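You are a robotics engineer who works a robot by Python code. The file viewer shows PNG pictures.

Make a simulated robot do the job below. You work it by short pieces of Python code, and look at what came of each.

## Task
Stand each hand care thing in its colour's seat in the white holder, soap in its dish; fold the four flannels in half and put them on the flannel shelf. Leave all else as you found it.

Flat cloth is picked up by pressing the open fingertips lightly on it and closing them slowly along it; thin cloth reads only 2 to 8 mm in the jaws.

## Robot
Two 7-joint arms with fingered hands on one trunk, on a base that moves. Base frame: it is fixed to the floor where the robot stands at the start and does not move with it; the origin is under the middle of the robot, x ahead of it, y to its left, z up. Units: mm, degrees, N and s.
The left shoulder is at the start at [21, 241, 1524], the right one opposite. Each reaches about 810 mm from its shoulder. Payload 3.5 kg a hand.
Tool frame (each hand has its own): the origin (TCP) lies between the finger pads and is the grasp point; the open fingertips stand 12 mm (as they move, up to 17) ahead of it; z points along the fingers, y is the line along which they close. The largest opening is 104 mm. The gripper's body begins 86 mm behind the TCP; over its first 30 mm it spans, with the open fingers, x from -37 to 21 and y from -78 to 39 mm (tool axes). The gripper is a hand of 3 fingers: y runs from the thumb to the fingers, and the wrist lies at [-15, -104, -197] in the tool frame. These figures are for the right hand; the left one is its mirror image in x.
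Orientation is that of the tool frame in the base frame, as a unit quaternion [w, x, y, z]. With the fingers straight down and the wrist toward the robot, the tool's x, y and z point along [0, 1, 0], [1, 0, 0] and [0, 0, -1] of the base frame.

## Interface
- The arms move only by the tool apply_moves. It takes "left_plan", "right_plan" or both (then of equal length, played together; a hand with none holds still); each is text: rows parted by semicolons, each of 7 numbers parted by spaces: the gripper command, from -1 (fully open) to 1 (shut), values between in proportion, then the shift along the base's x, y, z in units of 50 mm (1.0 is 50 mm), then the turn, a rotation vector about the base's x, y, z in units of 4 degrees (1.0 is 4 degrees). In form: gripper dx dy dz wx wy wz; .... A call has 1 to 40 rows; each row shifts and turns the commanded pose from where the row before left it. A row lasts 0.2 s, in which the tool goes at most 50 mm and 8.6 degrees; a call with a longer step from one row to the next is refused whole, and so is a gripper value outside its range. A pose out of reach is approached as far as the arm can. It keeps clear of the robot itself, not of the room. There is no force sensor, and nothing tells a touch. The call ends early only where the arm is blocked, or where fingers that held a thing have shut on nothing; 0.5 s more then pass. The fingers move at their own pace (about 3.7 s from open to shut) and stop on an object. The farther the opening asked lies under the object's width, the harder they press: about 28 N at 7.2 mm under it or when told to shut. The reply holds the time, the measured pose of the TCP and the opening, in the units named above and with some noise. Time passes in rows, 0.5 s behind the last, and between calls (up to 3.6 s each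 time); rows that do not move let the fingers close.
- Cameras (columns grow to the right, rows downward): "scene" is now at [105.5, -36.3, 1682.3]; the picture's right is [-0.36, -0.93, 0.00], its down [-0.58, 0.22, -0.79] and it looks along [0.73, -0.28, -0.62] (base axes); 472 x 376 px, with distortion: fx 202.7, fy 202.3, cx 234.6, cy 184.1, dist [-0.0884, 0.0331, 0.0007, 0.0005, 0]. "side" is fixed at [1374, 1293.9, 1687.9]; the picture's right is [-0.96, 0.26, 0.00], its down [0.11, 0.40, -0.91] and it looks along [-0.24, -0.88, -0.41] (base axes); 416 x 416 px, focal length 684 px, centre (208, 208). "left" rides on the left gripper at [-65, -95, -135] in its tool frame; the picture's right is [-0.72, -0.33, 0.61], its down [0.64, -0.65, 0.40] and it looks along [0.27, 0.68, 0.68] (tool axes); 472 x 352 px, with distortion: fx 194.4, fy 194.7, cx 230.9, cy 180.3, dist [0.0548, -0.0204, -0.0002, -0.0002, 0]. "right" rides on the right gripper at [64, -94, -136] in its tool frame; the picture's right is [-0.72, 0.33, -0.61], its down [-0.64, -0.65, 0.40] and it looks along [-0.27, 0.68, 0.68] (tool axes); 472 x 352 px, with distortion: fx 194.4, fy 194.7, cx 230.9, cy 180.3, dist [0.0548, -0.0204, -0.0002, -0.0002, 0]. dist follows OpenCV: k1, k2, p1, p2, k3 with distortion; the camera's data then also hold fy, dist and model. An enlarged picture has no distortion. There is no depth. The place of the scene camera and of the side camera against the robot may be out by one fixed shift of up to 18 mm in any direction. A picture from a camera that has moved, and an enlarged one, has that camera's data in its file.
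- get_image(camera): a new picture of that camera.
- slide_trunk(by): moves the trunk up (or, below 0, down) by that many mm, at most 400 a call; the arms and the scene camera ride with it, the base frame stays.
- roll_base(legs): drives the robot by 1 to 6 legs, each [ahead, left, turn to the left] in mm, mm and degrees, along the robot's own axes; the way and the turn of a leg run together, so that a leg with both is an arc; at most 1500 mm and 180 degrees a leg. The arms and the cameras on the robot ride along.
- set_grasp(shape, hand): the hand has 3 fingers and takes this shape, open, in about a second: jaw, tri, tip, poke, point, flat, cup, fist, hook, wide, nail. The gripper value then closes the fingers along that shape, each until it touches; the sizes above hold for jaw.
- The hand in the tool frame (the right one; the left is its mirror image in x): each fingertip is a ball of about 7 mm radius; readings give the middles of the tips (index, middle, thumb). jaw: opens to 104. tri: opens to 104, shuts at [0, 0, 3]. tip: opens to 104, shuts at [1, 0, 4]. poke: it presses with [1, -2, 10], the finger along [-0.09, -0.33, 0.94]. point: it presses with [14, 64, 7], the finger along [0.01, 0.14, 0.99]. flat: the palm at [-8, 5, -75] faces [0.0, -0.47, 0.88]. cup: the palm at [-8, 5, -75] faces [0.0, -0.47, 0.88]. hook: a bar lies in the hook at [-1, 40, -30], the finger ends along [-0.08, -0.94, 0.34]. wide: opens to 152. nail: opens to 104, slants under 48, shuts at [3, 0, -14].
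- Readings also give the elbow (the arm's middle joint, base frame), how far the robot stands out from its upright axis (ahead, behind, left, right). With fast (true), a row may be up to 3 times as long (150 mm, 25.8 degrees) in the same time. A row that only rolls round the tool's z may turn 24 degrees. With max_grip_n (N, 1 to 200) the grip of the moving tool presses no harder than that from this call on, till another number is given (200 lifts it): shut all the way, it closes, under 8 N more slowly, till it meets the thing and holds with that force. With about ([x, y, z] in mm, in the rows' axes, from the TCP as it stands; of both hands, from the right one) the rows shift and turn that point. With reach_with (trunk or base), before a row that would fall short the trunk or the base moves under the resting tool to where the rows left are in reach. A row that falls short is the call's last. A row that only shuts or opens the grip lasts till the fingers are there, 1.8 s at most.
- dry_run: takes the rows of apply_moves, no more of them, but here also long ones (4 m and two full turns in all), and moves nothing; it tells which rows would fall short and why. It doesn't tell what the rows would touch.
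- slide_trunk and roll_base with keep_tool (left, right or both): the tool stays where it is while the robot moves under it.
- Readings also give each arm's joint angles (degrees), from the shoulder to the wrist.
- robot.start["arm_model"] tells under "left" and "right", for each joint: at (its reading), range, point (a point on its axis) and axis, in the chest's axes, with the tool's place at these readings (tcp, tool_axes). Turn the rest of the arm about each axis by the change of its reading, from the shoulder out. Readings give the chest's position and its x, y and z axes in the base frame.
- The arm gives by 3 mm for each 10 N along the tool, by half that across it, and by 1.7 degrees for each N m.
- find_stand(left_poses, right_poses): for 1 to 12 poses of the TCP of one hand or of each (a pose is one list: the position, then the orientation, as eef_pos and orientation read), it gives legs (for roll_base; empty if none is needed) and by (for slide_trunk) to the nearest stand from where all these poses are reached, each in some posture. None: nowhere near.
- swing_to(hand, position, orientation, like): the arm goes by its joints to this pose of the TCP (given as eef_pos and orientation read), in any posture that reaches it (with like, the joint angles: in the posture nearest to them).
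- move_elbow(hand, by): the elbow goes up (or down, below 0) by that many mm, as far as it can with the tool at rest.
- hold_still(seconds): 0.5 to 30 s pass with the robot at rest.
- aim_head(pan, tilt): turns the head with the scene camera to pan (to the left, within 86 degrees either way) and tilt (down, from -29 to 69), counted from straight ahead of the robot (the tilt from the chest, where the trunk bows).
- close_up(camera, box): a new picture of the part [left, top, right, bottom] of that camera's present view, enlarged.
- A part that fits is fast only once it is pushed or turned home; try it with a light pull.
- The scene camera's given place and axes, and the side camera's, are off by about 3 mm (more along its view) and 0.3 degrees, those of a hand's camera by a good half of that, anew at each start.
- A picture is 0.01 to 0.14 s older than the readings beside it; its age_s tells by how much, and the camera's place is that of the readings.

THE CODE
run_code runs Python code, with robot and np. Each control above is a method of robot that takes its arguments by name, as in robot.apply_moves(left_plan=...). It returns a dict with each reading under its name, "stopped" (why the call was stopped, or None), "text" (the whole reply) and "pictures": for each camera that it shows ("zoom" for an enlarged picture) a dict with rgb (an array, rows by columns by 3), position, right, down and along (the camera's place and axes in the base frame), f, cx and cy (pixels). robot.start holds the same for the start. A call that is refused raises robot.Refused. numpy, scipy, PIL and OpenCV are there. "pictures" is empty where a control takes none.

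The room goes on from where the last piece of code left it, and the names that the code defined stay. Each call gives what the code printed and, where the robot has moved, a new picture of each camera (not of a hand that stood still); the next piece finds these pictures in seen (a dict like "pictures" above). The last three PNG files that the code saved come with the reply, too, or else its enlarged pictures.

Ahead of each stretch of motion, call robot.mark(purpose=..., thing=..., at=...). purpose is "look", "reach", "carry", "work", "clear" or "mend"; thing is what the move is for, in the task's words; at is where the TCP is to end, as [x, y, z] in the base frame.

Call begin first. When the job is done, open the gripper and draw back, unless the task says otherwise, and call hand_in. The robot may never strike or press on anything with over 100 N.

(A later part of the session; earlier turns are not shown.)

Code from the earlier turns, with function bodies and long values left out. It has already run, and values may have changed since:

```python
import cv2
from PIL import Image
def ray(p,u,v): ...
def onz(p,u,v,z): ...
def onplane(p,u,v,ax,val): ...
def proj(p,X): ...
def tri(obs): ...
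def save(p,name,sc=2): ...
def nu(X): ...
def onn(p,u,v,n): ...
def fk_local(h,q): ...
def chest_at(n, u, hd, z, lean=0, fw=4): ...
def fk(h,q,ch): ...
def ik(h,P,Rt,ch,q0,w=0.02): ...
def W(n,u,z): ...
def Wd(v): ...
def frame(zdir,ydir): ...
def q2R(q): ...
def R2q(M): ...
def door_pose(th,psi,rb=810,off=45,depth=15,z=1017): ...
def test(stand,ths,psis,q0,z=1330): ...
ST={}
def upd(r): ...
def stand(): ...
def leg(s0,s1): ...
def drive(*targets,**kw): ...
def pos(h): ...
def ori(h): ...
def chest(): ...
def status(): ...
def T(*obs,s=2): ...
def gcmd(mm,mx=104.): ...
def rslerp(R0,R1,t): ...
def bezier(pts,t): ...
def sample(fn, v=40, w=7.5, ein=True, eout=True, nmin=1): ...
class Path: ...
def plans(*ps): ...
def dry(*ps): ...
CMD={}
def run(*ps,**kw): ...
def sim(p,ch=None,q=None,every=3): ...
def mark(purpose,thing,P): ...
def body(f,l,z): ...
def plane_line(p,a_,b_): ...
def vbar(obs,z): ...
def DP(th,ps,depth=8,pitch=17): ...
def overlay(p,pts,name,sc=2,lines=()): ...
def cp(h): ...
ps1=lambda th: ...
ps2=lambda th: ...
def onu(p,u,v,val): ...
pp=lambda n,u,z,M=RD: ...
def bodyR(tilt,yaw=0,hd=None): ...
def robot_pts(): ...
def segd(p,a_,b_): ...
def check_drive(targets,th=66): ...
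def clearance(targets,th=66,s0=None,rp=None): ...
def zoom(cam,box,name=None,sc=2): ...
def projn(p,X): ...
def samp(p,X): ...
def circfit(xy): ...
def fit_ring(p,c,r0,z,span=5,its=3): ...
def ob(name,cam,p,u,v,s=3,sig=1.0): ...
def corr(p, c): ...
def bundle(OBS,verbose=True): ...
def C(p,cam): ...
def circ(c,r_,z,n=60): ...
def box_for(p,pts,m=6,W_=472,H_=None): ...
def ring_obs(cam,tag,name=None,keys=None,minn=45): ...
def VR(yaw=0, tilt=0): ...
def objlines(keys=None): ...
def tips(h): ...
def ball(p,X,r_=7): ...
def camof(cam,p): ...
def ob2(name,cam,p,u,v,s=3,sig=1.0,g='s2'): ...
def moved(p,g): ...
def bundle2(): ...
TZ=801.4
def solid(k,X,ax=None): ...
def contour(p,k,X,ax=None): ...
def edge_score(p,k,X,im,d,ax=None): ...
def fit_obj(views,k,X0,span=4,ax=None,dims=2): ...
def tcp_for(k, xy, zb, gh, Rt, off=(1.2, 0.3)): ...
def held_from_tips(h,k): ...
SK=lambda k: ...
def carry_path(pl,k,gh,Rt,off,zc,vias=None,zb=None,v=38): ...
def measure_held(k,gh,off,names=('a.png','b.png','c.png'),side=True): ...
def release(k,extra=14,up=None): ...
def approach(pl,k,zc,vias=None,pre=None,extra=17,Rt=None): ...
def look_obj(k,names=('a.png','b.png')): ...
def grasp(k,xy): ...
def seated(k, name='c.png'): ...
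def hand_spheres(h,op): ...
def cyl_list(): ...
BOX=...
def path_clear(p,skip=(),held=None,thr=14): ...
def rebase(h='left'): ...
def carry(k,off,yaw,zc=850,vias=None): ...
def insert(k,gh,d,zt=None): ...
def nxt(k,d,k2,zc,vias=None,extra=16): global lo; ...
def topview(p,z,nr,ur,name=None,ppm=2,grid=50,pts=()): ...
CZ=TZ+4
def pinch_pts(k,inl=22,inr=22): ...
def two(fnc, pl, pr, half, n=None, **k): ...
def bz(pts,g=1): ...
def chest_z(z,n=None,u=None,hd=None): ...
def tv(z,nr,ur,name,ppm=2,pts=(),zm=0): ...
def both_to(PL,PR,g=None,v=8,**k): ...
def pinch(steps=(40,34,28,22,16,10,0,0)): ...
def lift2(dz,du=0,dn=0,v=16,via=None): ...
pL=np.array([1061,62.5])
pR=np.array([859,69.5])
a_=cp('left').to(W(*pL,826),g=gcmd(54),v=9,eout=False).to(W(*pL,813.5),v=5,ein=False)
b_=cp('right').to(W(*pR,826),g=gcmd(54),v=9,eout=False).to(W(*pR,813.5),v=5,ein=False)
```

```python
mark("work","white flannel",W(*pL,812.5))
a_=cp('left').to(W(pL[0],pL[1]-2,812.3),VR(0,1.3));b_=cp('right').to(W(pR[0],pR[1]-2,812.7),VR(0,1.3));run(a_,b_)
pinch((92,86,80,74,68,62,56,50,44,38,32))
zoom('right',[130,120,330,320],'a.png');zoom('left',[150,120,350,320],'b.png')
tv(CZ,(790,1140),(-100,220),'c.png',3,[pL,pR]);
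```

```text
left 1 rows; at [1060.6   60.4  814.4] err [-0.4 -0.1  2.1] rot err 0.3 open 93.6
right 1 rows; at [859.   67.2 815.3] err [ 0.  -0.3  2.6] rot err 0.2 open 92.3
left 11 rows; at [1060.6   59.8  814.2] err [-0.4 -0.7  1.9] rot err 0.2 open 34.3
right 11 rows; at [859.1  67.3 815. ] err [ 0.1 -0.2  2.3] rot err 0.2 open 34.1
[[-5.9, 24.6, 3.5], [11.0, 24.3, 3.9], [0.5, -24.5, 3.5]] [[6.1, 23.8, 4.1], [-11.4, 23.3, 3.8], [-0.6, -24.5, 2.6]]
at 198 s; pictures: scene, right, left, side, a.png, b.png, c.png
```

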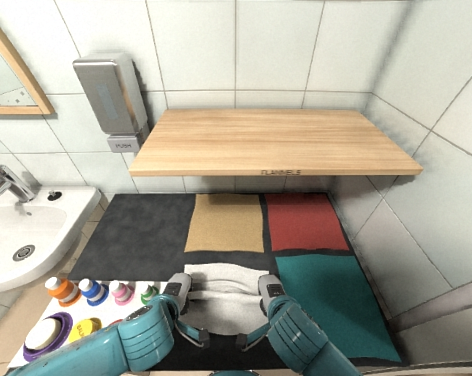

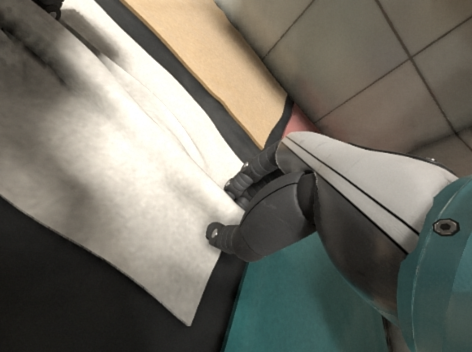

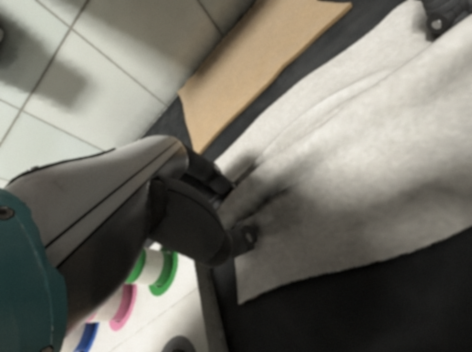

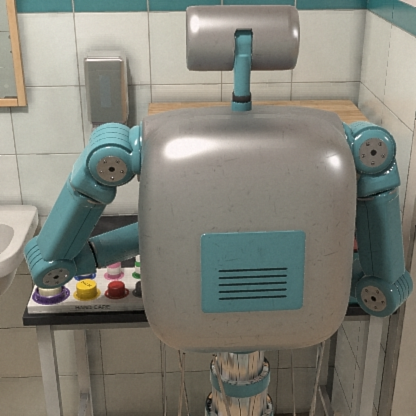

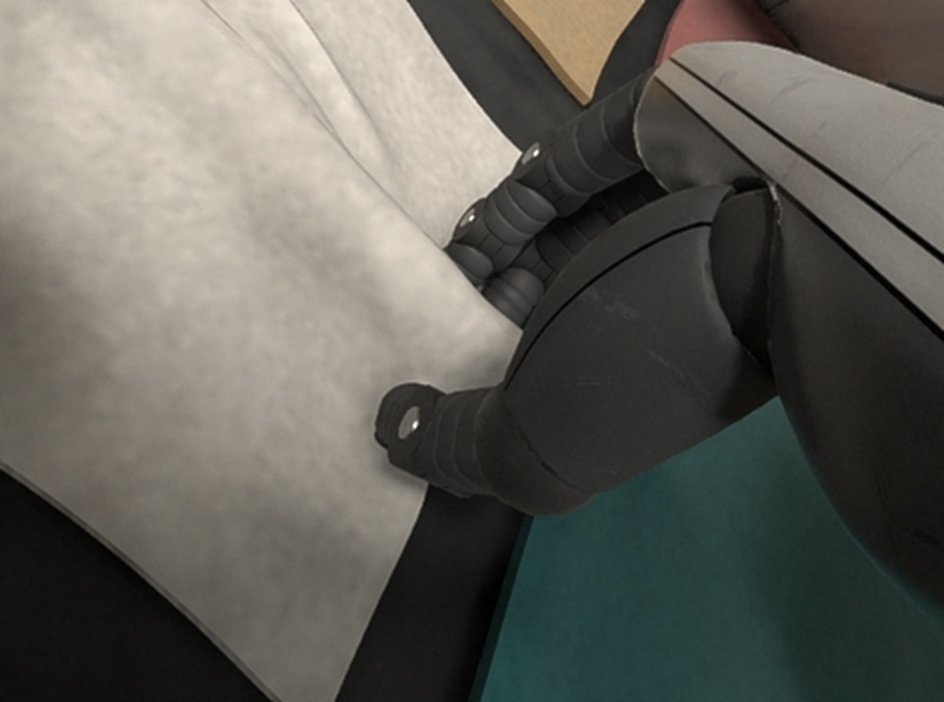

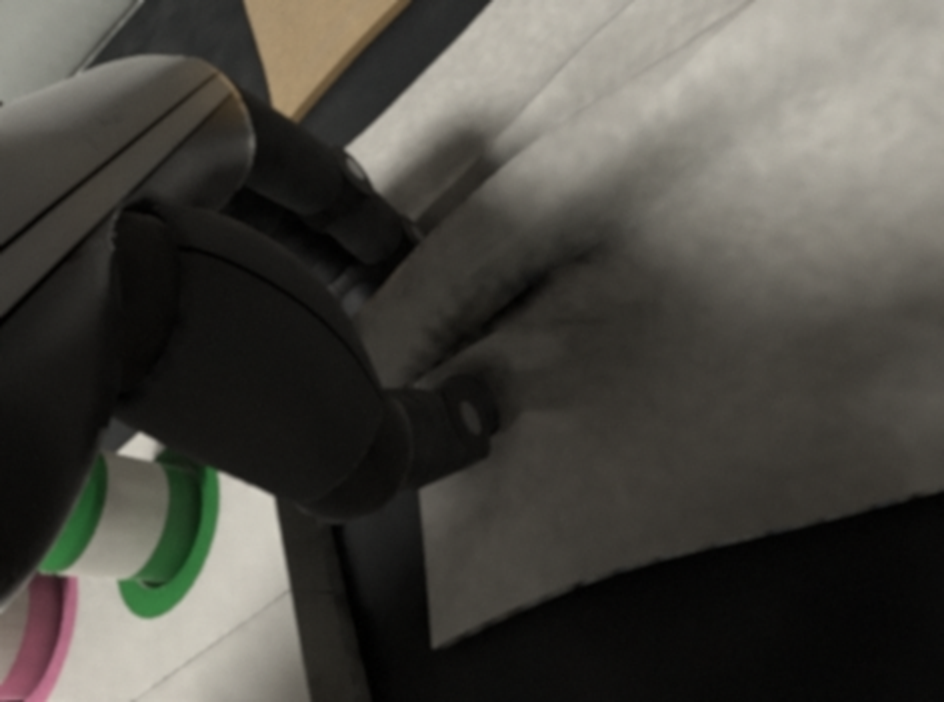

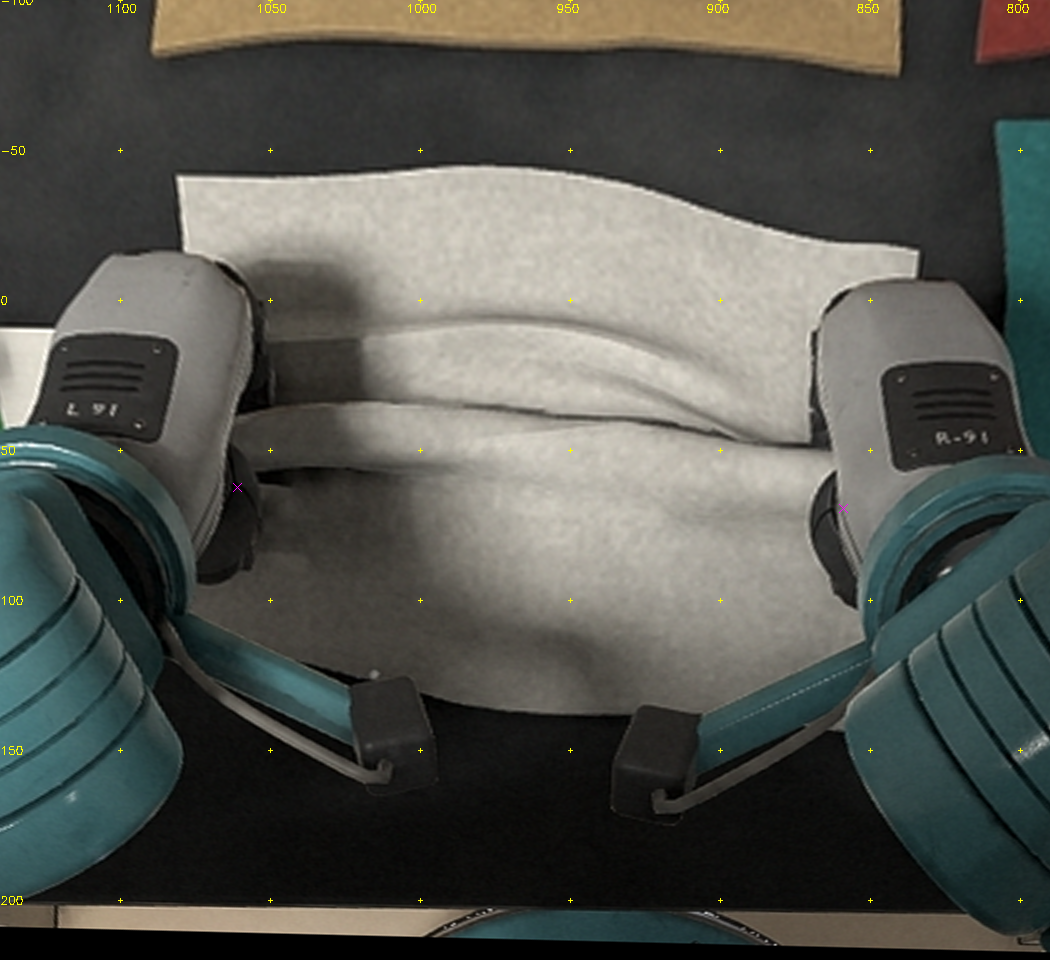

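```python
pc=C(seen['left'],'left');print('near-left corner',nu(onz(pc,238,304,CZ)));pc=C(seen['right'],'right');print('near-right corner',nu(onz(pc,191,326,CZ)))
mark("mend","white flannel",pos('left'))
old={h:pos(h) for h in('left','right')}
drive((942,487,-89.8),keep_tool='both');status()
print({h:nu(pos(h)-old[h]) for h in old})
```

```text
near-left corner [1093.3  112.4  805.4]
near-right corner [843.9 144.6 805.4]
legs [[-102.2, 0.1, 0.0]]
stand [944.1 492.2 -89.5]
t 201.1 stand [944.1 492.2 -89.5] chest [ 943.4  457.1 1243.2] lean 5.7 out [490.0, 240.0, 440.0, 340.0] trunk [-337.0, 417.0]
left [1060.4   60.5  814. ] z [  -0.   -3. -100.] y [  -0. -100.    3.] open 21.6 q [28.6, 29.8, -58.4, 112.3, 1.3, -78.8, 62.4] elbow [1312.7  318.2  995. ]
right [859.   68.3 814.9] z [   0.   -2. -100.] y [  -0. -100.    2.] open 22.1 q [11.0, 9.9, -37.4, 111.4, -12.9, -79.6, 39.6] elbow [668.2 385.8 945. ]
{'left': array([-0.2,  0.8, -0.2]), 'right': array([-0.1,  1. , -0.1])}
at 201 s; pictures: scene, left, side
```

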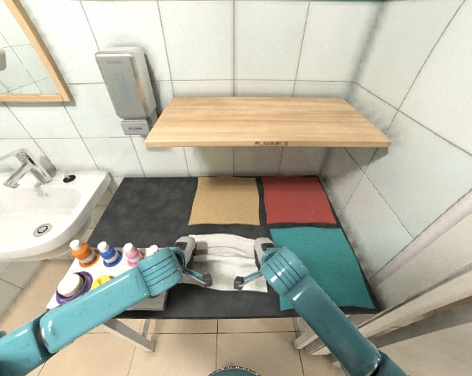

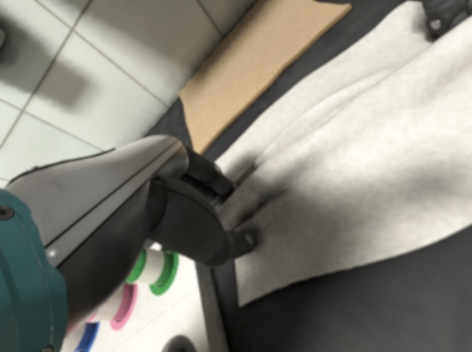

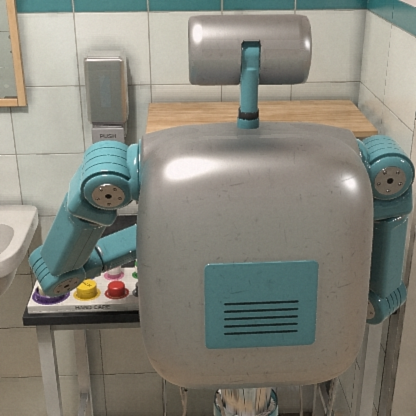

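```python
def tip_pose(X,tilt,loc,yaw=0):
    Rt=VR(yaw,tilt);return W(*X)-Rt@np.array(loc,float),Rt
TH=(0,-24.5,3.3)
ps=[]
for h,ue,zc in(('left',193,809.2),('right',182,809.8)):
    P0=pos(h);P0[2]=CMD[h][0][2];p=Path(h,P0,CMD[h][1]);t0=nu(P0+p.R0@np.array(TH))
    p.fn(lambda t:(*tip_pose((t0[0],t0[1]+6*t,t0[2]+(zc-t0[2])*t),1.3+26.7*t,TH),gcmd(34)),v=10,w=6,eout=False,nmin=5)
    p.fn(lambda t:(*tip_pose((t0[0],t0[1]+6+(ue-t0[1]-6)*t,zc),np.interp(t,[0,.45,1],[28,26,9]),TH),gcmd(34)),v=12,w=4,ein=False,nmin=12)
    ps.append(p)
r=dry(*ps)
if r['text'].startswith('every'):
    mark("mend","white flannel",ps[0].end[0]);run(*ps);print(ST['left_fingertips'],ST['right_fingertips'])
    tv(CZ,(790,1140),(-100,250),'c.png',3);
```

```text
17 rows: every row is in reach
left fingertips at the last pose, as now bent (base frame): [[1062.0, -68.0, 817.0], [1079.0, -72.0, 817.0], [1075.0, -36.0, 814.0]]
right fingertips at the last pose, as now bent (base frame): [[875.0, -40.0, 818.0], [858.0, -37.0, 818.0], [876.0, -6.0, 815.0]]
left 17 rows; at [1060.3  169.   818.1] err [-0.1 -0.3  1.8] rot err 0.4 open 32.5
right 17 rows; at [858.9 158.7 819.7] err [-0.1  0.4  2.8] rot err 0.4 open 34.8
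[[-6.1, 23.8, 3.9], [10.8, 23.3, 4.3], [-0.2, -24.2, 3.2]] [[6.5, 24.0, 4.9], [-11.2, 24.2, 4.0], [0.0, -25.8, 2.9]]
at 205 s; pictures: scene, right, left, side, c.png
```

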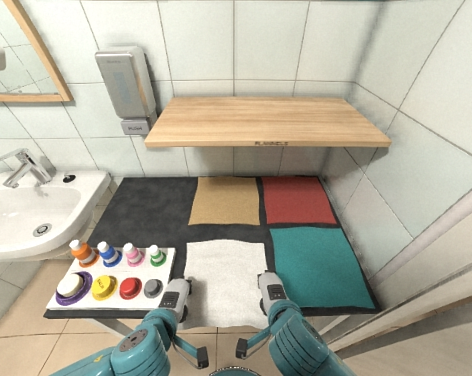

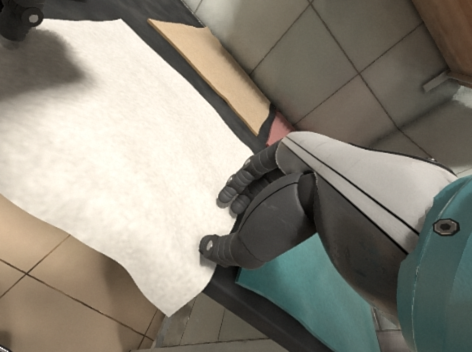

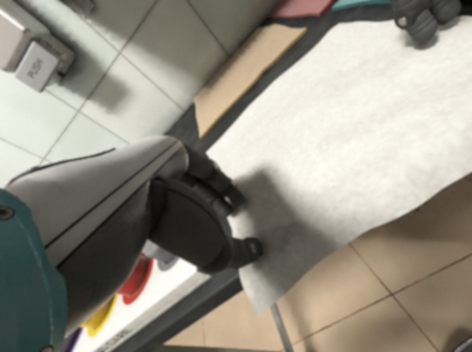

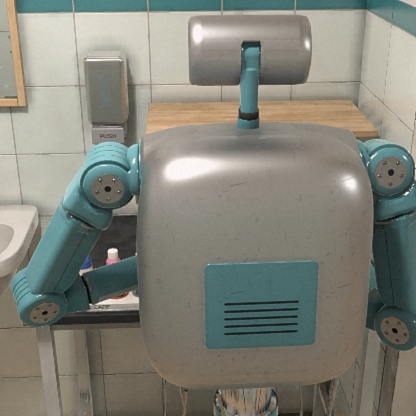

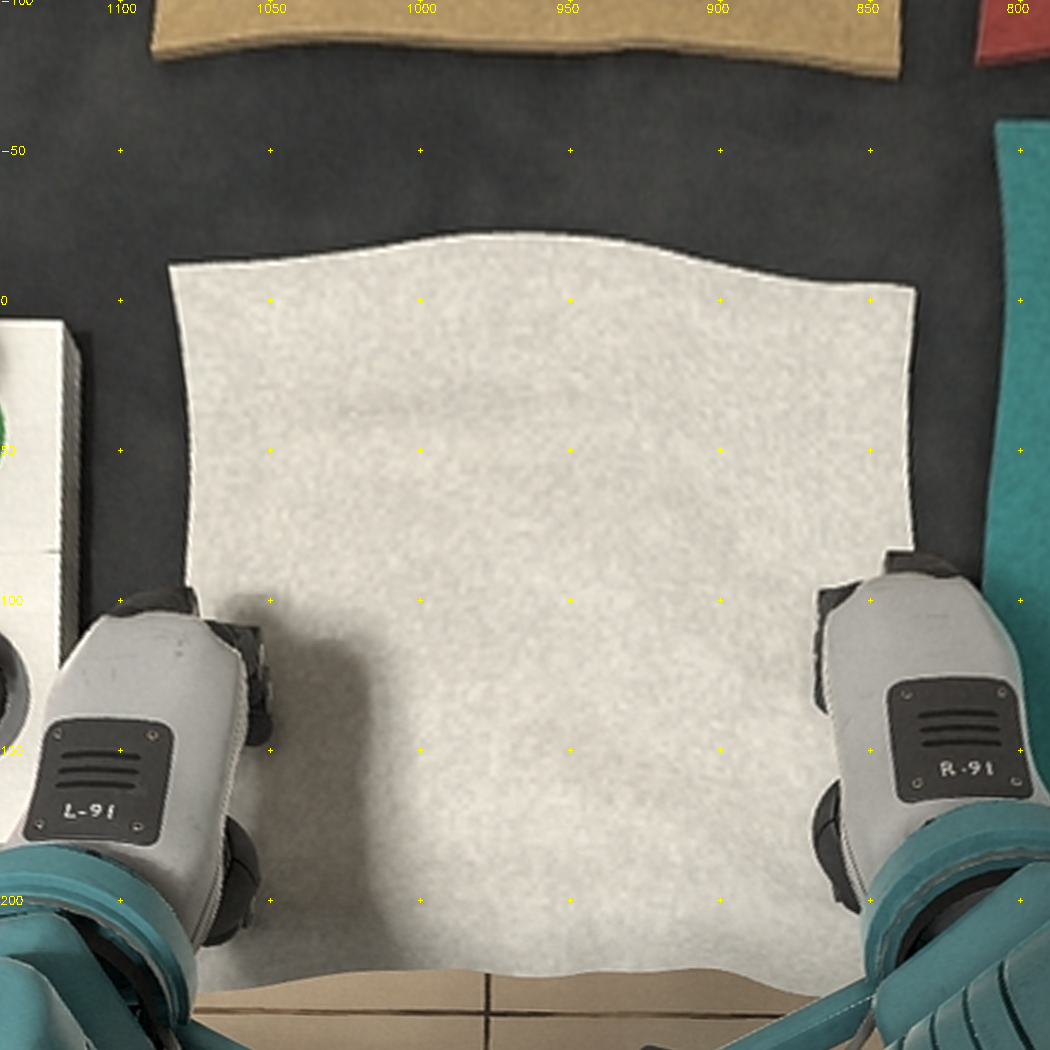

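```python
zr_=C(zoom('right',[90,200,270,340],'a.png'),'right');zl_=C(zoom('left',[200,190,400,340],'b.png'),'left');zs_=C(zoom('scene',[165,290,285,350],'c.png'),'scene')
```

```text
at 205 s; pictures: a.png, b.png, c.png
```

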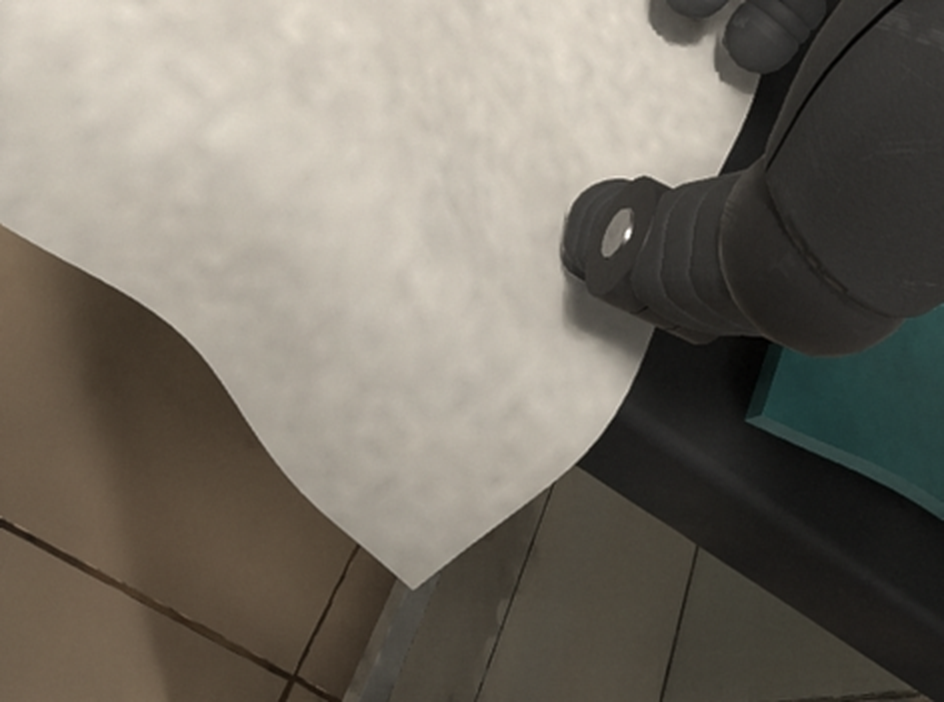

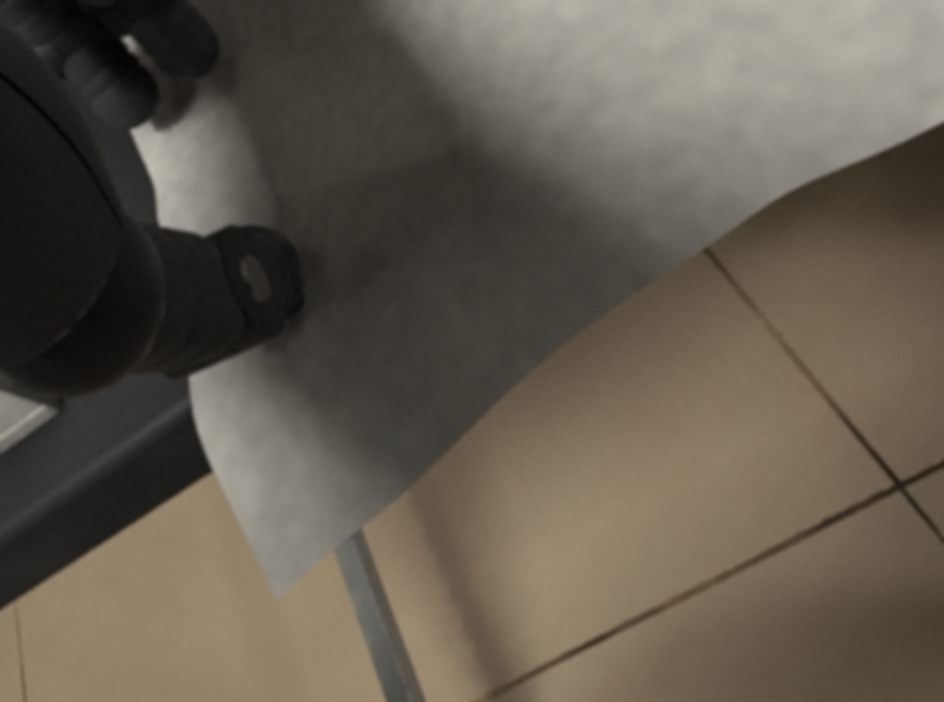

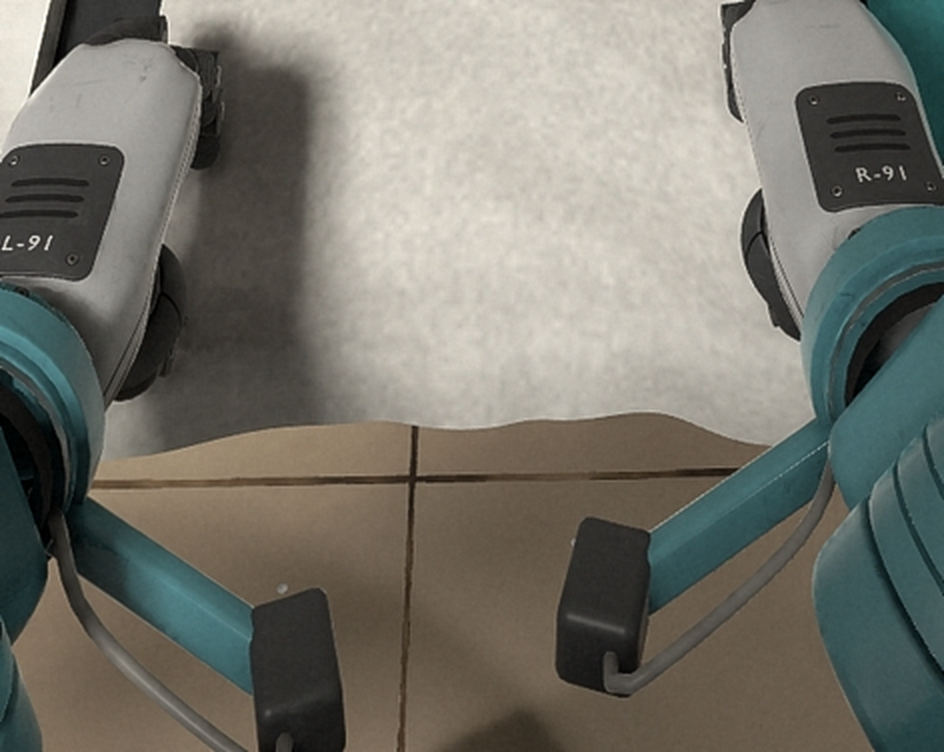

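```python
for n_ in (838,843,848): print('R',n_,[nu(onn(zr_,u/2,v/2,n_)) for u,v in [(414,589),(520,515),(600,440),(640,370),(750,100)]])
for n_ in (1078,1083,1088): print('L',n_,[nu(onn(zl_,u/2,v/2,n_)) for u,v in [(281,597),(235,510),(195,425),(190,380),(132,130)]])
print('table edge',[nu(onz(zr_,u/2,v/2,TZ)) for u,v in [(640,410),(900,570)]],[nu(onz(zl_,u/2,v/2,TZ)) for u,v in [(180,410),(0,530)]])
print('lower edge',[nu(onu(zr_,u/2,v/2,203)) for u,v in [(580,467),(930,695)]])
```

```text
R 838 [array([838. , 220.9, 747.9]), array([838., 213., 776.]), array([838. , 204.2, 793.3]), array([838. , 193.8, 798.8]), array([838. , 138.6, 808.9])]
R 843 [array([843. , 224.1, 759.3]), array([843. , 216.6, 785.7]), array([843. , 208.4, 802. ]), array([843. , 198.6, 807.2]), array([843. , 146.7, 816.7])]
R 848 [array([848. , 227.3, 770.7]), array([848. , 220.3, 795.4]), array([848. , 212.6, 810.7]), array([848. , 203.4, 815.5]), array([848. , 154.7, 824.5])]
L 1078 [array([1078. ,  234.5,  805.5]), array([1078. ,  223.6,  811. ]), array([1078. ,  211.6,  815.4]), array([1078. ,  203.6,  813.4]), array([1078. ,  144.8,  809.1])]
L 1083 [array([1083. ,  231.5,  797.1]), array([1083. ,  219.9,  803. ]), array([1083. ,  207.2,  807.7]), array([1083. ,  198.7,  805.5]), array([1083. ,  136.2,  801. ])]
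L 1088 [array([1088. ,  228.5,  788.8]), array([1088. ,  216.2,  795. ]), array([1088. ,  202.8,  800. ]), array([1088. ,  193.8,  797.7]), array([1088. ,  127.6,  792.9])]
table edge [array([837.4, 200.8, 801.4]), array([776.3, 198.2, 801.4])] [array([1089.3,  199.7,  801.4]), array([1136. ,  198.8,  801.4])]
lower edge [array([831.9, 203. , 779.1]), array([740.9, 203. , 778.3])]
at 205 s; pictures: none, as the robot has not moved
```

```python
mark("mend","white flannel",CMD['right'][0]+W(0,-16,0))
pr=cp('right').to(CMD['right'][0]+W(0,-16,0),v=6).to(CMD['right'][0]+W(0,-10,22),v=12)
pl=cp('left').wait(len(pr.L)-3).to(CMD['left'][0]+W(0,0,22),v=12)
run(pl,pr)
zr_=C(zoom('right',[90,200,270,340]),'right');zl_=C(zoom('left',[200,190,400,340]),'left')
mark("reach","white flannel",pos('left')+W(0,112,0))
drive((955,604,-89.6));status()
zr2_=C(zoom('right',[130,60,330,210]),'right');zl2_=C(zoom('left',[140,90,340,240]),'left')
Image.fromarray(np.hstack([cv2.resize(z['rgb'].astype(np.uint8),None,fx=1.5,fy=1.5,interpolation=cv2.INTER_CUBIC) for z in(zl_,zr_)])).save('a.png')
Image.fromarray(np.hstack([cv2.resize(z['rgb'].astype(np.uint8),None,fx=1.5,fy=1.5,interpolation=cv2.INTER_CUBIC) for z in(zl2_,zr2_)])).save('b.png')
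zs_=tv(CZ,(790,1140),(-60,270),'c.png',3)
```

```text
left 6 rows; at [1059.7  168.8  840.2] err [-0.7 -0.6  1.9] rot err 0.4 open 33.0
right 6 rows; at [858.4 148.3 841.4] err [-0.6 -0.   2.5] rot err 0.4 open 34.3
legs [[-111.6, 11.8, -0.1]]
stand [954.1 601.4 -89.9]
t 209.0 stand [954.1 601.4 -89.9] chest [ 954.2  566.7 1242.7] lean 5.7 out [400.0, 240.0, 460.0, 370.0] trunk [-337.0, 417.0]
left [1069.8  277.9  840.4] z [ -0. -16. -99.] y [ -1. -99.  16.] open 32.8 q [11.5, 35.1, -63.6, 133.7, -22.6, -86.0, 68.0] elbow [1346.6  508.1  982. ]
right [868.  258.3 841.5] z [  1. -16. -99.] y [ -1. -99.  16.] open 34.3 q [-4.1, 15.0, -44.1, 128.8, -28.9, -78.3, 45.0] elbow [655.  576.1 945. ]
at 209 s; pictures: scene, right, left, side, a.png, b.png, c.png
```

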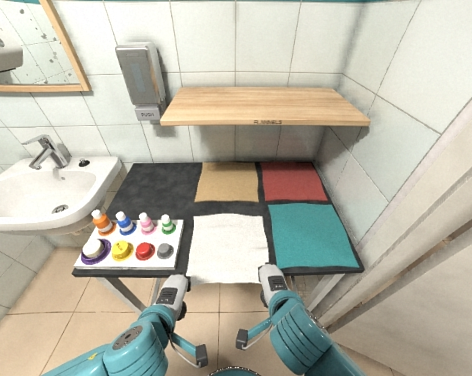

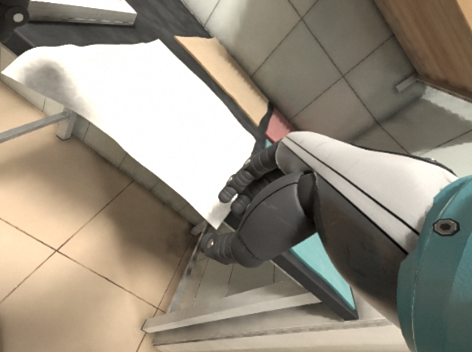

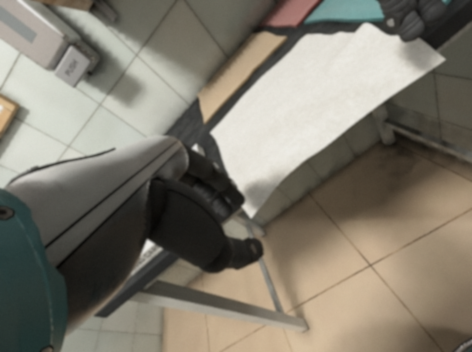

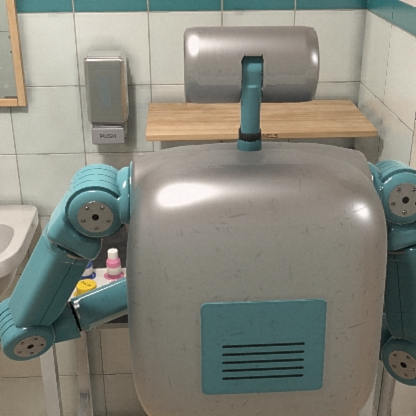

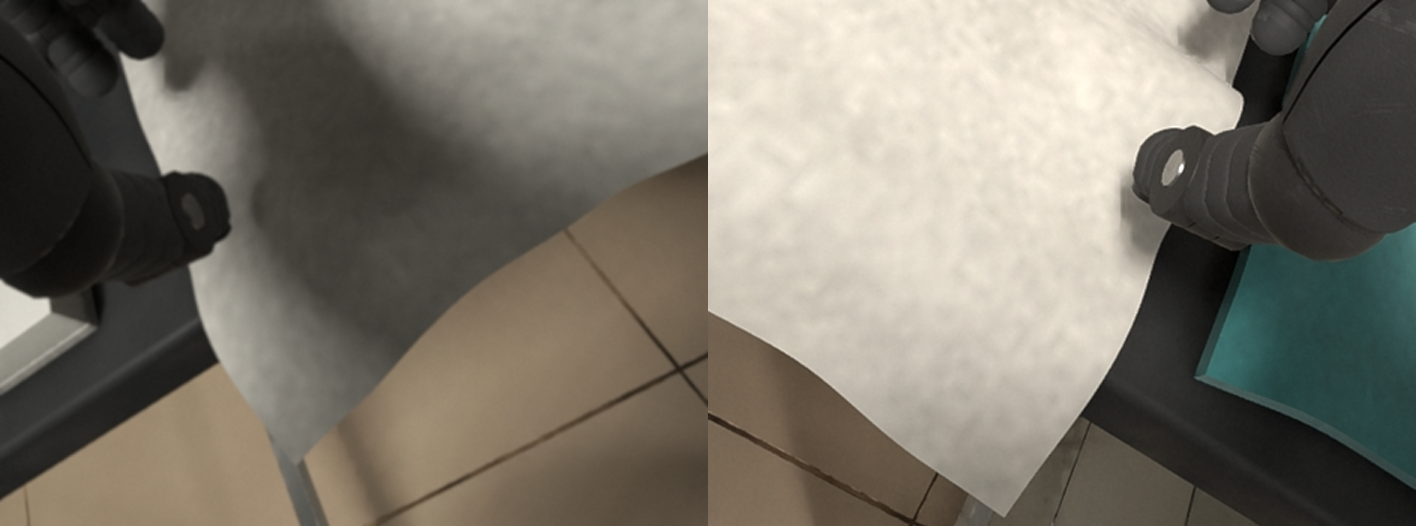

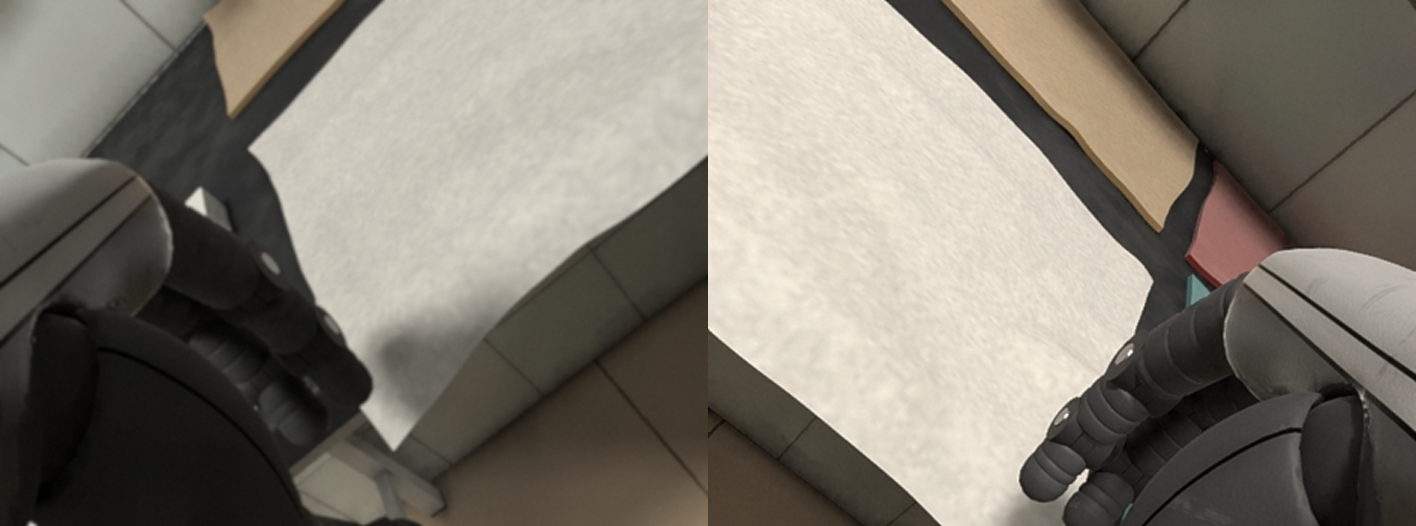

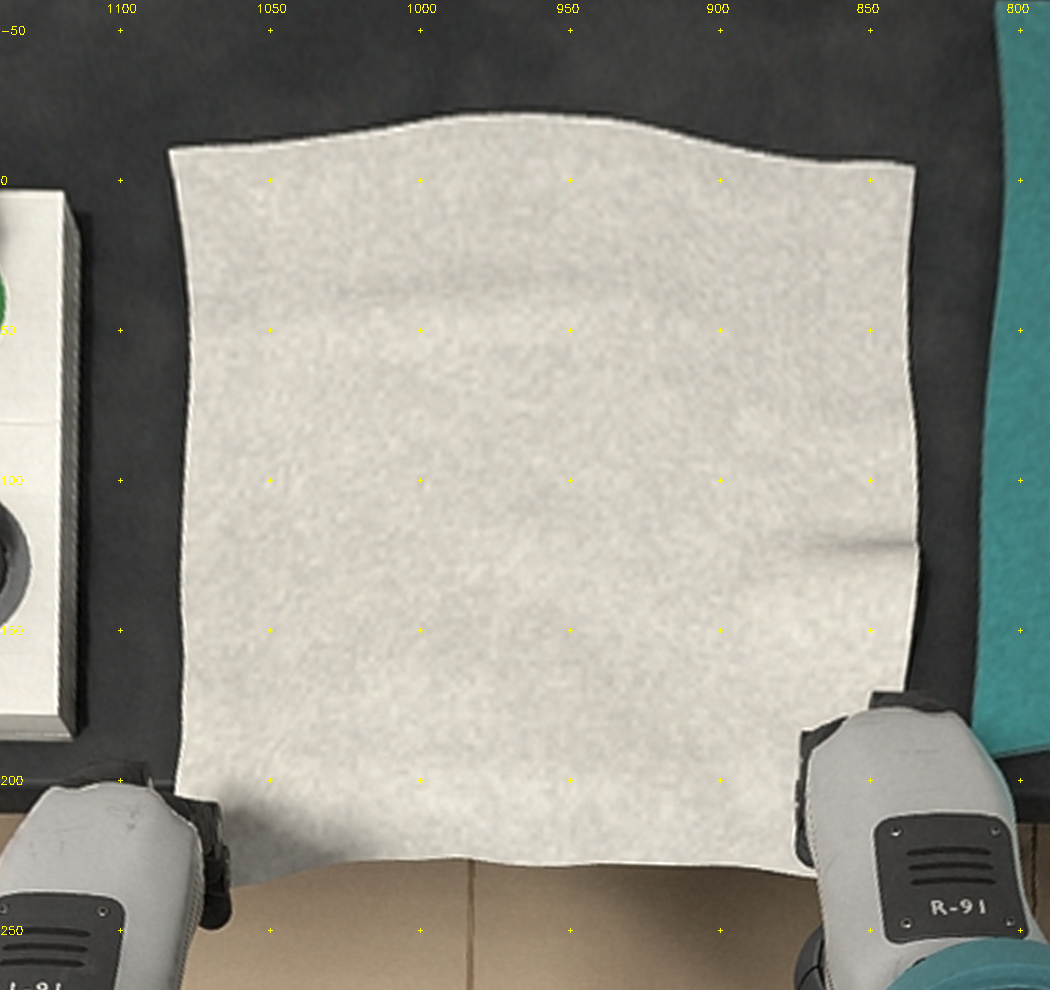

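```python
status()
```

```text
t 209.0 stand [954.1 601.4 -89.9] chest [ 954.2  566.7 1242.7] lean 5.7 out [400.0, 240.0, 460.0, 370.0] trunk [-337.0, 417.0]
left [1069.8  277.9  840.4] z [ -0. -16. -99.] y [ -1. -99.  16.] open 32.8 q [11.5, 35.1, -63.6, 133.7, -22.6, -86.0, 68.0] elbow [1346.6  508.1  982. ]
right [868.  258.3 841.5] z [  1. -16. -99.] y [ -1. -99.  16.] open 34.3 q [-4.1, 15.0, -44.1, 128.8, -28.9, -78.3, 45.0] elbow [655.  576.1 945. ]
at 209 s; pictures: none, as the robot has not moved
```

```python
print(BOX)
P_={c:robot.get_image(camera=c)['pictures'][c] for c in ['scene','left','right']}
for c in P_: save(P_[c],c+'_now.png',2)
```

```text
{'shelf': ([555, -352, 1120], [1135, -59, 1148]), 'disp': ([1200, -352, 1058], [1305, -235, 1350]), 'wall': ([0, -900, 0], [3000, -350, 3000]), 'sidewall': ([0, -400, 0], [535, 215, 3000])}
at 209 s; pictures: scene_now.png, left_now.png, right_now.png
```

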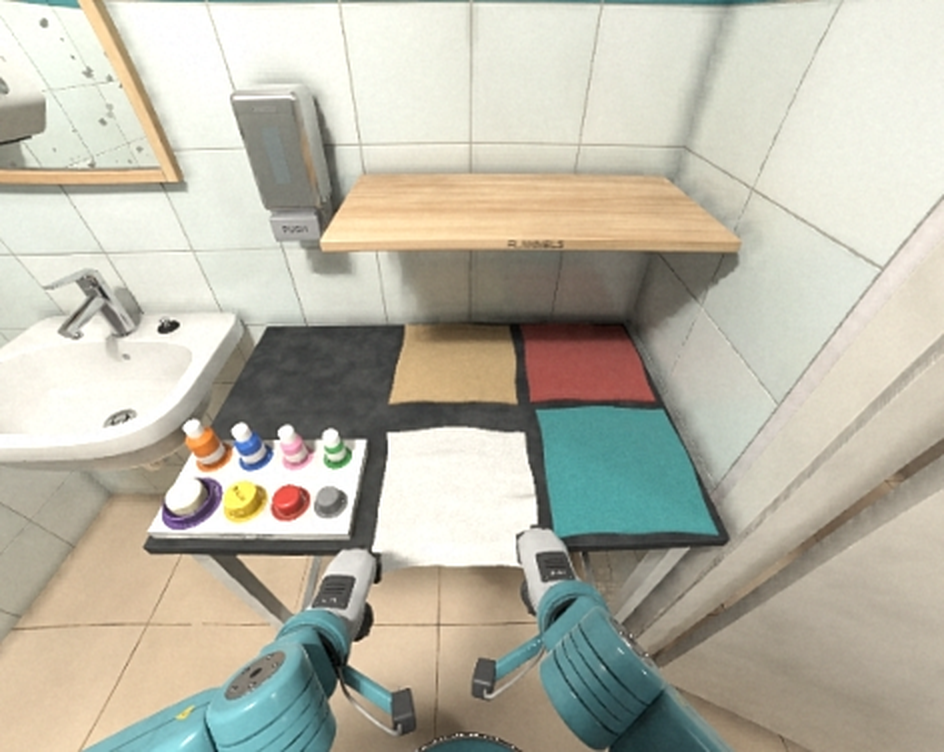

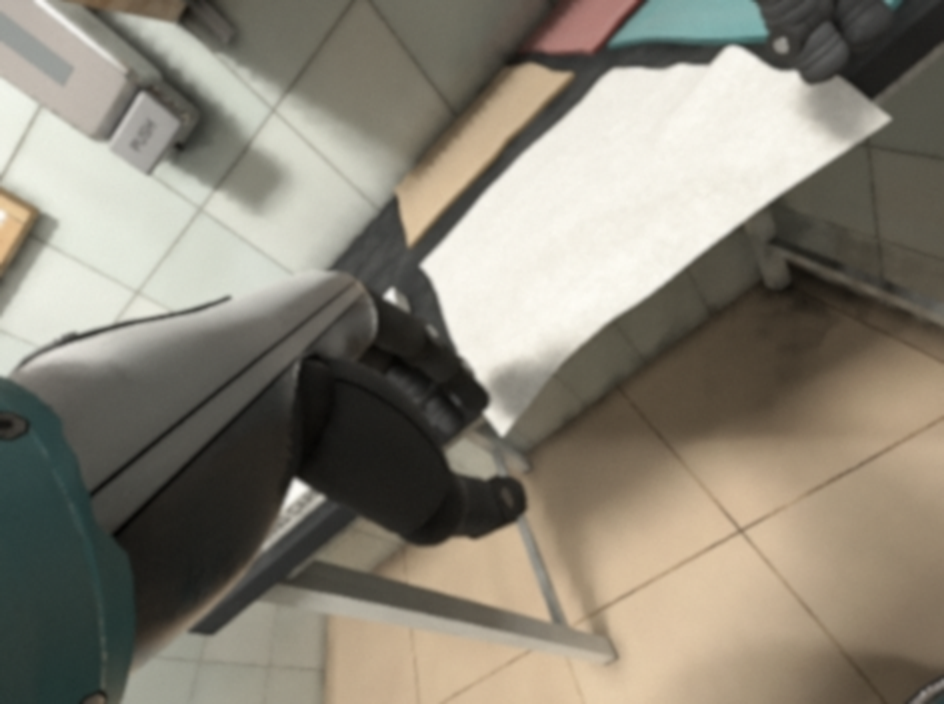

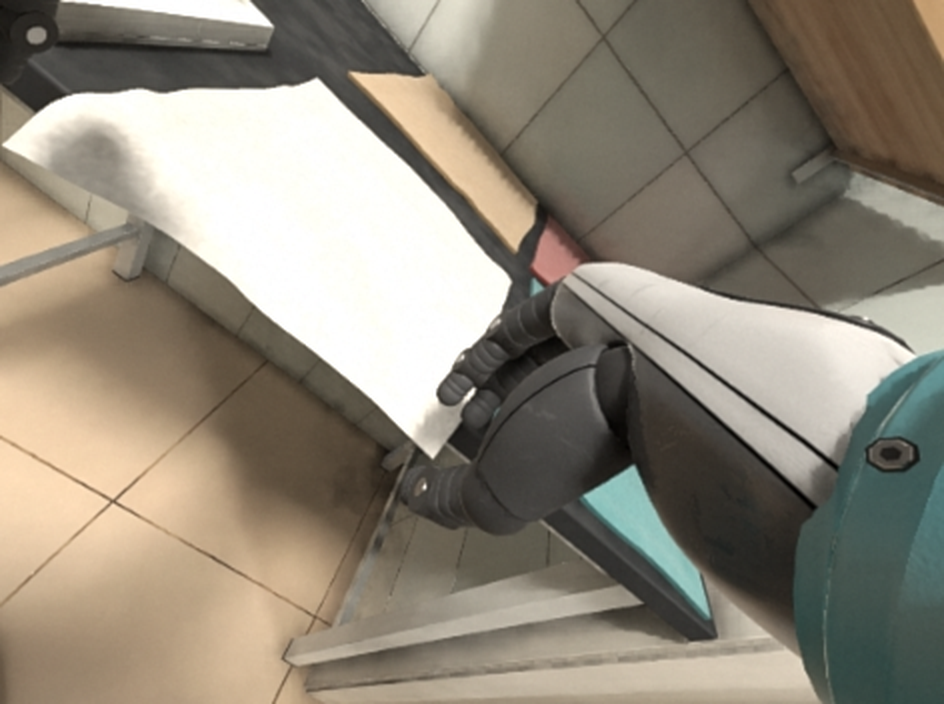

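```python
pl_=C(P_['left'],'left');pr_=C(P_['right'],'right');ps_=C(P_['scene'],'scene')
print('R corner',T((pl_,889,119),(pr_,432,458)))
print('L corner',T((pl_,502,438),(pr_,3,146)))
# near edge: left camera points vs right camera outline
def edge_pts(p,pts,z): return [np.round(nu(onz(p,u/2,v/2,z))) for u,v in pts]
for z in(785,795,803):
    print(z,'L',edge_pts(pl_,[(502,438),(540,390),(600,330),(700,255),(770,205),(889,119)],z))
    print(z,'R',edge_pts(pr_,[(3,146),(130,214),(200,255),(270,315),(340,375),(432,458)],z))
    print(z,'S',edge_pts(ps_,[(382,572),(420,566),(470,566),(515,567)],z))
zz=tv(805,(780,1140),(-60,280),'tv.png',2.5)
```

```text
R corner (array([839.6, 223.3, 781.5]), array([0., 0.]))
L corner (array([1085.8,  229.3,  779.6]), array([0.5, 0.5]))
785 L [array([1083.,  235.,  785.]), array([1047.,  223.,  785.]), array([997., 216., 785.]), array([934., 219., 785.]), array([897., 222., 785.]), array([843., 227., 785.])]
785 R [array([1082.,  233.,  785.]), array([1038.,  220.,  785.]), array([1008.,  213.,  785.]), array([964., 216., 785.]), array([916., 219., 785.]), array([841., 226., 785.])]
785 S [array([1067.,  227.,  785.]), array([1013.,  219.,  785.]), array([941., 221., 785.]), array([877., 224., 785.])]
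795 L [array([1079.,  244.,  795.]), array([1045.,  233.,  795.]), array([998., 226., 795.]), array([938., 229., 795.]), array([903., 232., 795.]), array([852., 236., 795.])]
795 R [array([1073.,  241.,  795.]), array([1032.,  228.,  795.]), array([1003.,  222.,  795.]), array([963., 225., 795.]), array([917., 228., 795.]), array([847., 235., 795.])]
795 S [array([1065.,  230.,  795.]), array([1012.,  223.,  795.]), array([941., 224., 795.]), array([878., 228., 795.])]
803 L [array([1075.,  251.,  803.]), array([1043.,  241.,  803.]), array([998., 234., 803.]), array([941., 237., 803.]), array([908., 239., 803.]), array([860., 244., 803.])]
803 R [array([1066.,  247.,  803.]), array([1027.,  235.,  803.]), array([1000.,  229.,  803.]), array([961., 232., 803.]), array([917., 235., 803.]), array([851., 241., 803.])]
803 S [array([1064.,  233.,  803.]), array([1011.,  226.,  803.]), array([942., 228., 803.]), array([879., 231., 803.])]
at 209 s; pictures: tv.png
```

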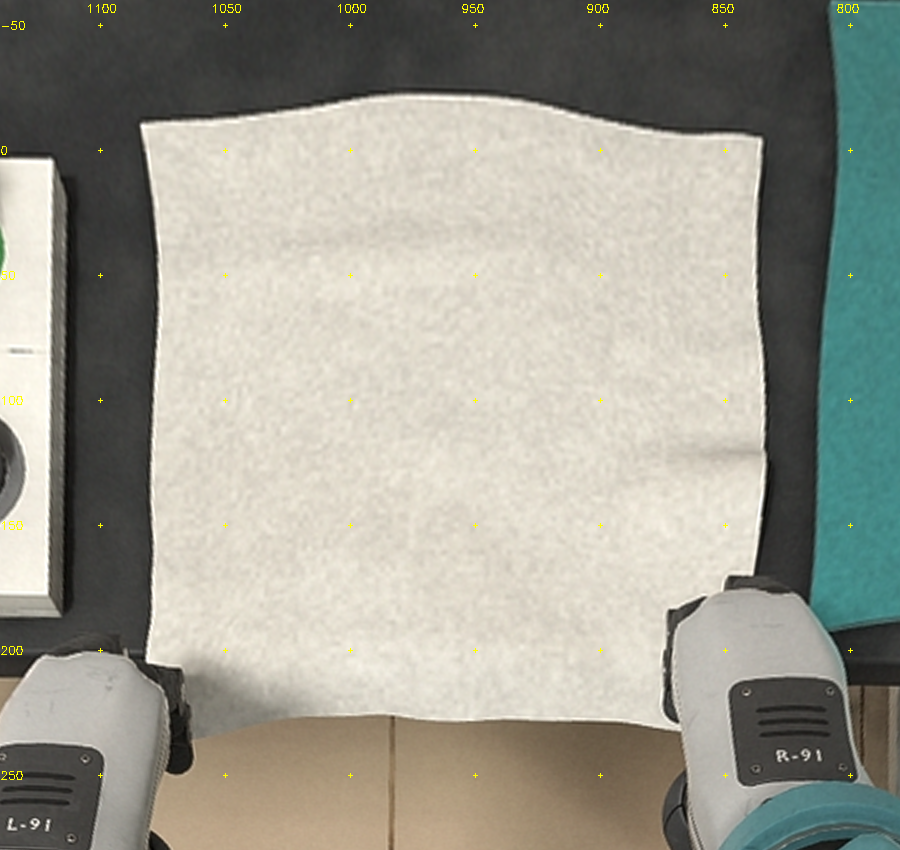

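```python
print(ST['left_fingertips'],ST['right_fingertips'])
def thumb_pose(n,u,z,tilt,op,yaw=0):
    return tip_pose((n,u,z),tilt,(0,-(op/2+7.5),3.3),yaw)
def fing(P,Rm,op): return nu(P+Rm@np.array([0,op/2+7,4.5]))
NL,NR=1063,862
TL=50
ps=[]
for h,n_ in(('left',NL),('right',NR)):
    p=Path(h)
    P1,R1=thumb_pose(n_,262,766,TL,66);P2,_=thumb_pose(n_,213,766,TL,66)
    p.to(P2,R1,g=gcmd(66),via=[P1+W(0,25,8),P1],v=14,w=6,rt=(0,.6))
    ps.append(p)
    for P,Rm,g in p.L: print(h,np.round(nu(P)),'thumb',np.round(nu(P+Rm@[0,-40,3.3])),'fing',np.round(fing(P,Rm,66)))
dry(*ps)
for p in ps: sim(p,chest())
```

```text
[[-6.1, 23.8, 3.9], [10.8, 23.3, 4.3], [0.0, -25.1, 3.0]] [[6.5, 24.0, 4.9], [-11.2, 24.2, 4.0], [0.0, -25.8, 2.9]]
left [1069.  276.  836.] thumb [1069.  314.  824.] fing [1069.  236.  840.]
left [1067.  272.  829.] thumb [1068.  309.  813.] fing [1067.  232.  837.]
left [1066.  267.  822.] thumb [1066.  302.  803.] fing [1066.  229.  834.]
left [1065.  262.  817.] thumb [1065.  295.  794.] fing [1065.  225.  833.]
left [1065.  256.  812.] thumb [1065.  287.  786.] fing [1064.  221.  832.]
left [1064.  249.  809.] thumb [1064.  277.  780.] fing [1064.  216.  831.]
left [1064.  242.  806.] thumb [1064.  267.  774.] fing [1064.  211.  832.]
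left [1063.  232.  803.] thumb [1063.  255.  770.] fing [1063.  203.  830.]
left [1063.  219.  801.] thumb [1063.  242.  768.] fing [1063.  190.  828.]
left [1063.  206.  799.] thumb [1063.  229.  767.] fing [1063.  176.  827.]
left [1063.  195.  799.] thumb [1063.  218.  766.] fing [1063.  166.  827.]
left [1063.  189.  799.] thumb [1063.  213.  766.] fing [1063.  160.  827.]
right [867. 259. 837.] thumb [868. 297. 825.] fing [867. 219. 841.]
right [866. 259. 829.] thumb [866. 296. 814.] fing [866. 219. 838.]
right [865. 258. 823.] thumb [865. 293. 804.] fing [865. 219. 835.]
right [864. 255. 817.] thumb [864. 288. 795.] fing [864. 218. 833.]
right [863. 251. 813.] thumb [864. 282. 787.] fing [863. 216. 832.]
right [863. 247. 809.] thumb [863. 275. 780.] fing [863. 213. 832.]
right [863. 241. 806.] thumb [863. 266. 775.] fing [863. 210. 832.]
right [862. 232. 803.] thumb [862. 255. 770.] fing [862. 203. 831.]
right [862. 219. 801.] thumb [862. 242. 768.] fing [862. 189. 828.]
right [862. 205. 799.] thumb [862. 229. 767.] fing [862. 176. 827.]
right [862. 195. 799.] thumb [862. 218. 766.] fing [862. 166. 827.]
right [862. 189. 799.] thumb [862. 213. 766.] fing [862. 160. 827.]
12 rows: every row is in reach
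left fingertips at the last pose, as now bent (base frame): [[1070.0, -49.0, 815.0], [1086.0, -52.0, 815.0], [1082.0, -18.0, 778.0]]
right fingertips at the last pose, as now bent (base frame): [[885.0, -10.0, 815.0], [868.0, -7.0, 815.0], [885.0, 22.0, 778.0]]
0 [1068.9  275.9  835.9] [ 10.  35. -65. 132. -28. -83.  70.] e 0 0 elb [1348.  514.  981.] wr [1085.  420. 1006.]
3 [1065.3  261.8  816.9] [  7.  35. -71. 120. -55. -74.  86.] e 0 0 elb [1345.  533.  978.] wr [1081.  450.  937.]
6 [1063.6  242.1  805.5] [  8.  31. -76. 104. -78. -74. 105.] e 0 0 elb [1328.  531.  969.] wr [1079.  457.  865.]
9 [1063.   205.5  799.5] [ 12.  29. -75.  97. -79. -71. 110.] e 0 0 elb [1316.  511.  965.] wr [1078.  424.  846.]
11 [1063.   189.5  799.1] [ 13.  28. -74.  95. -78. -70. 110.] e 0 0 elb [1313.  502.  965.] wr [1078.  408.  846.]
0 [867.2 258.8 836.9] [ -6.  16. -45. 128. -33. -74.  48.] e 0 0 elb [649. 586. 948.] wr [ 852.  403. 1007.]
3 [864.1 255.1 817.4] [-12.  20. -49. 118. -60. -56.  71.] e 0 0 elb [630. 615. 958.] wr [849. 443. 938.]
6 [862.6 240.7 805.8] [ -8.  21. -54. 103. -90. -56. 101.] e 0 0 elb [625. 600. 956.] wr [847. 456. 866.]
9 [862.  205.4 799.5] [ -3.  20. -54.  95. -93. -56. 107.] e 0 0 elb [634. 573. 950.] wr [847. 424. 846.]
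11 [862.  189.5 799.1] [ -1.  19. -53.  94. -92. -55. 107.] e 0 0 elb [638. 563. 948.] wr [847. 408. 846.]
at 209 s; pictures: scene, side
```

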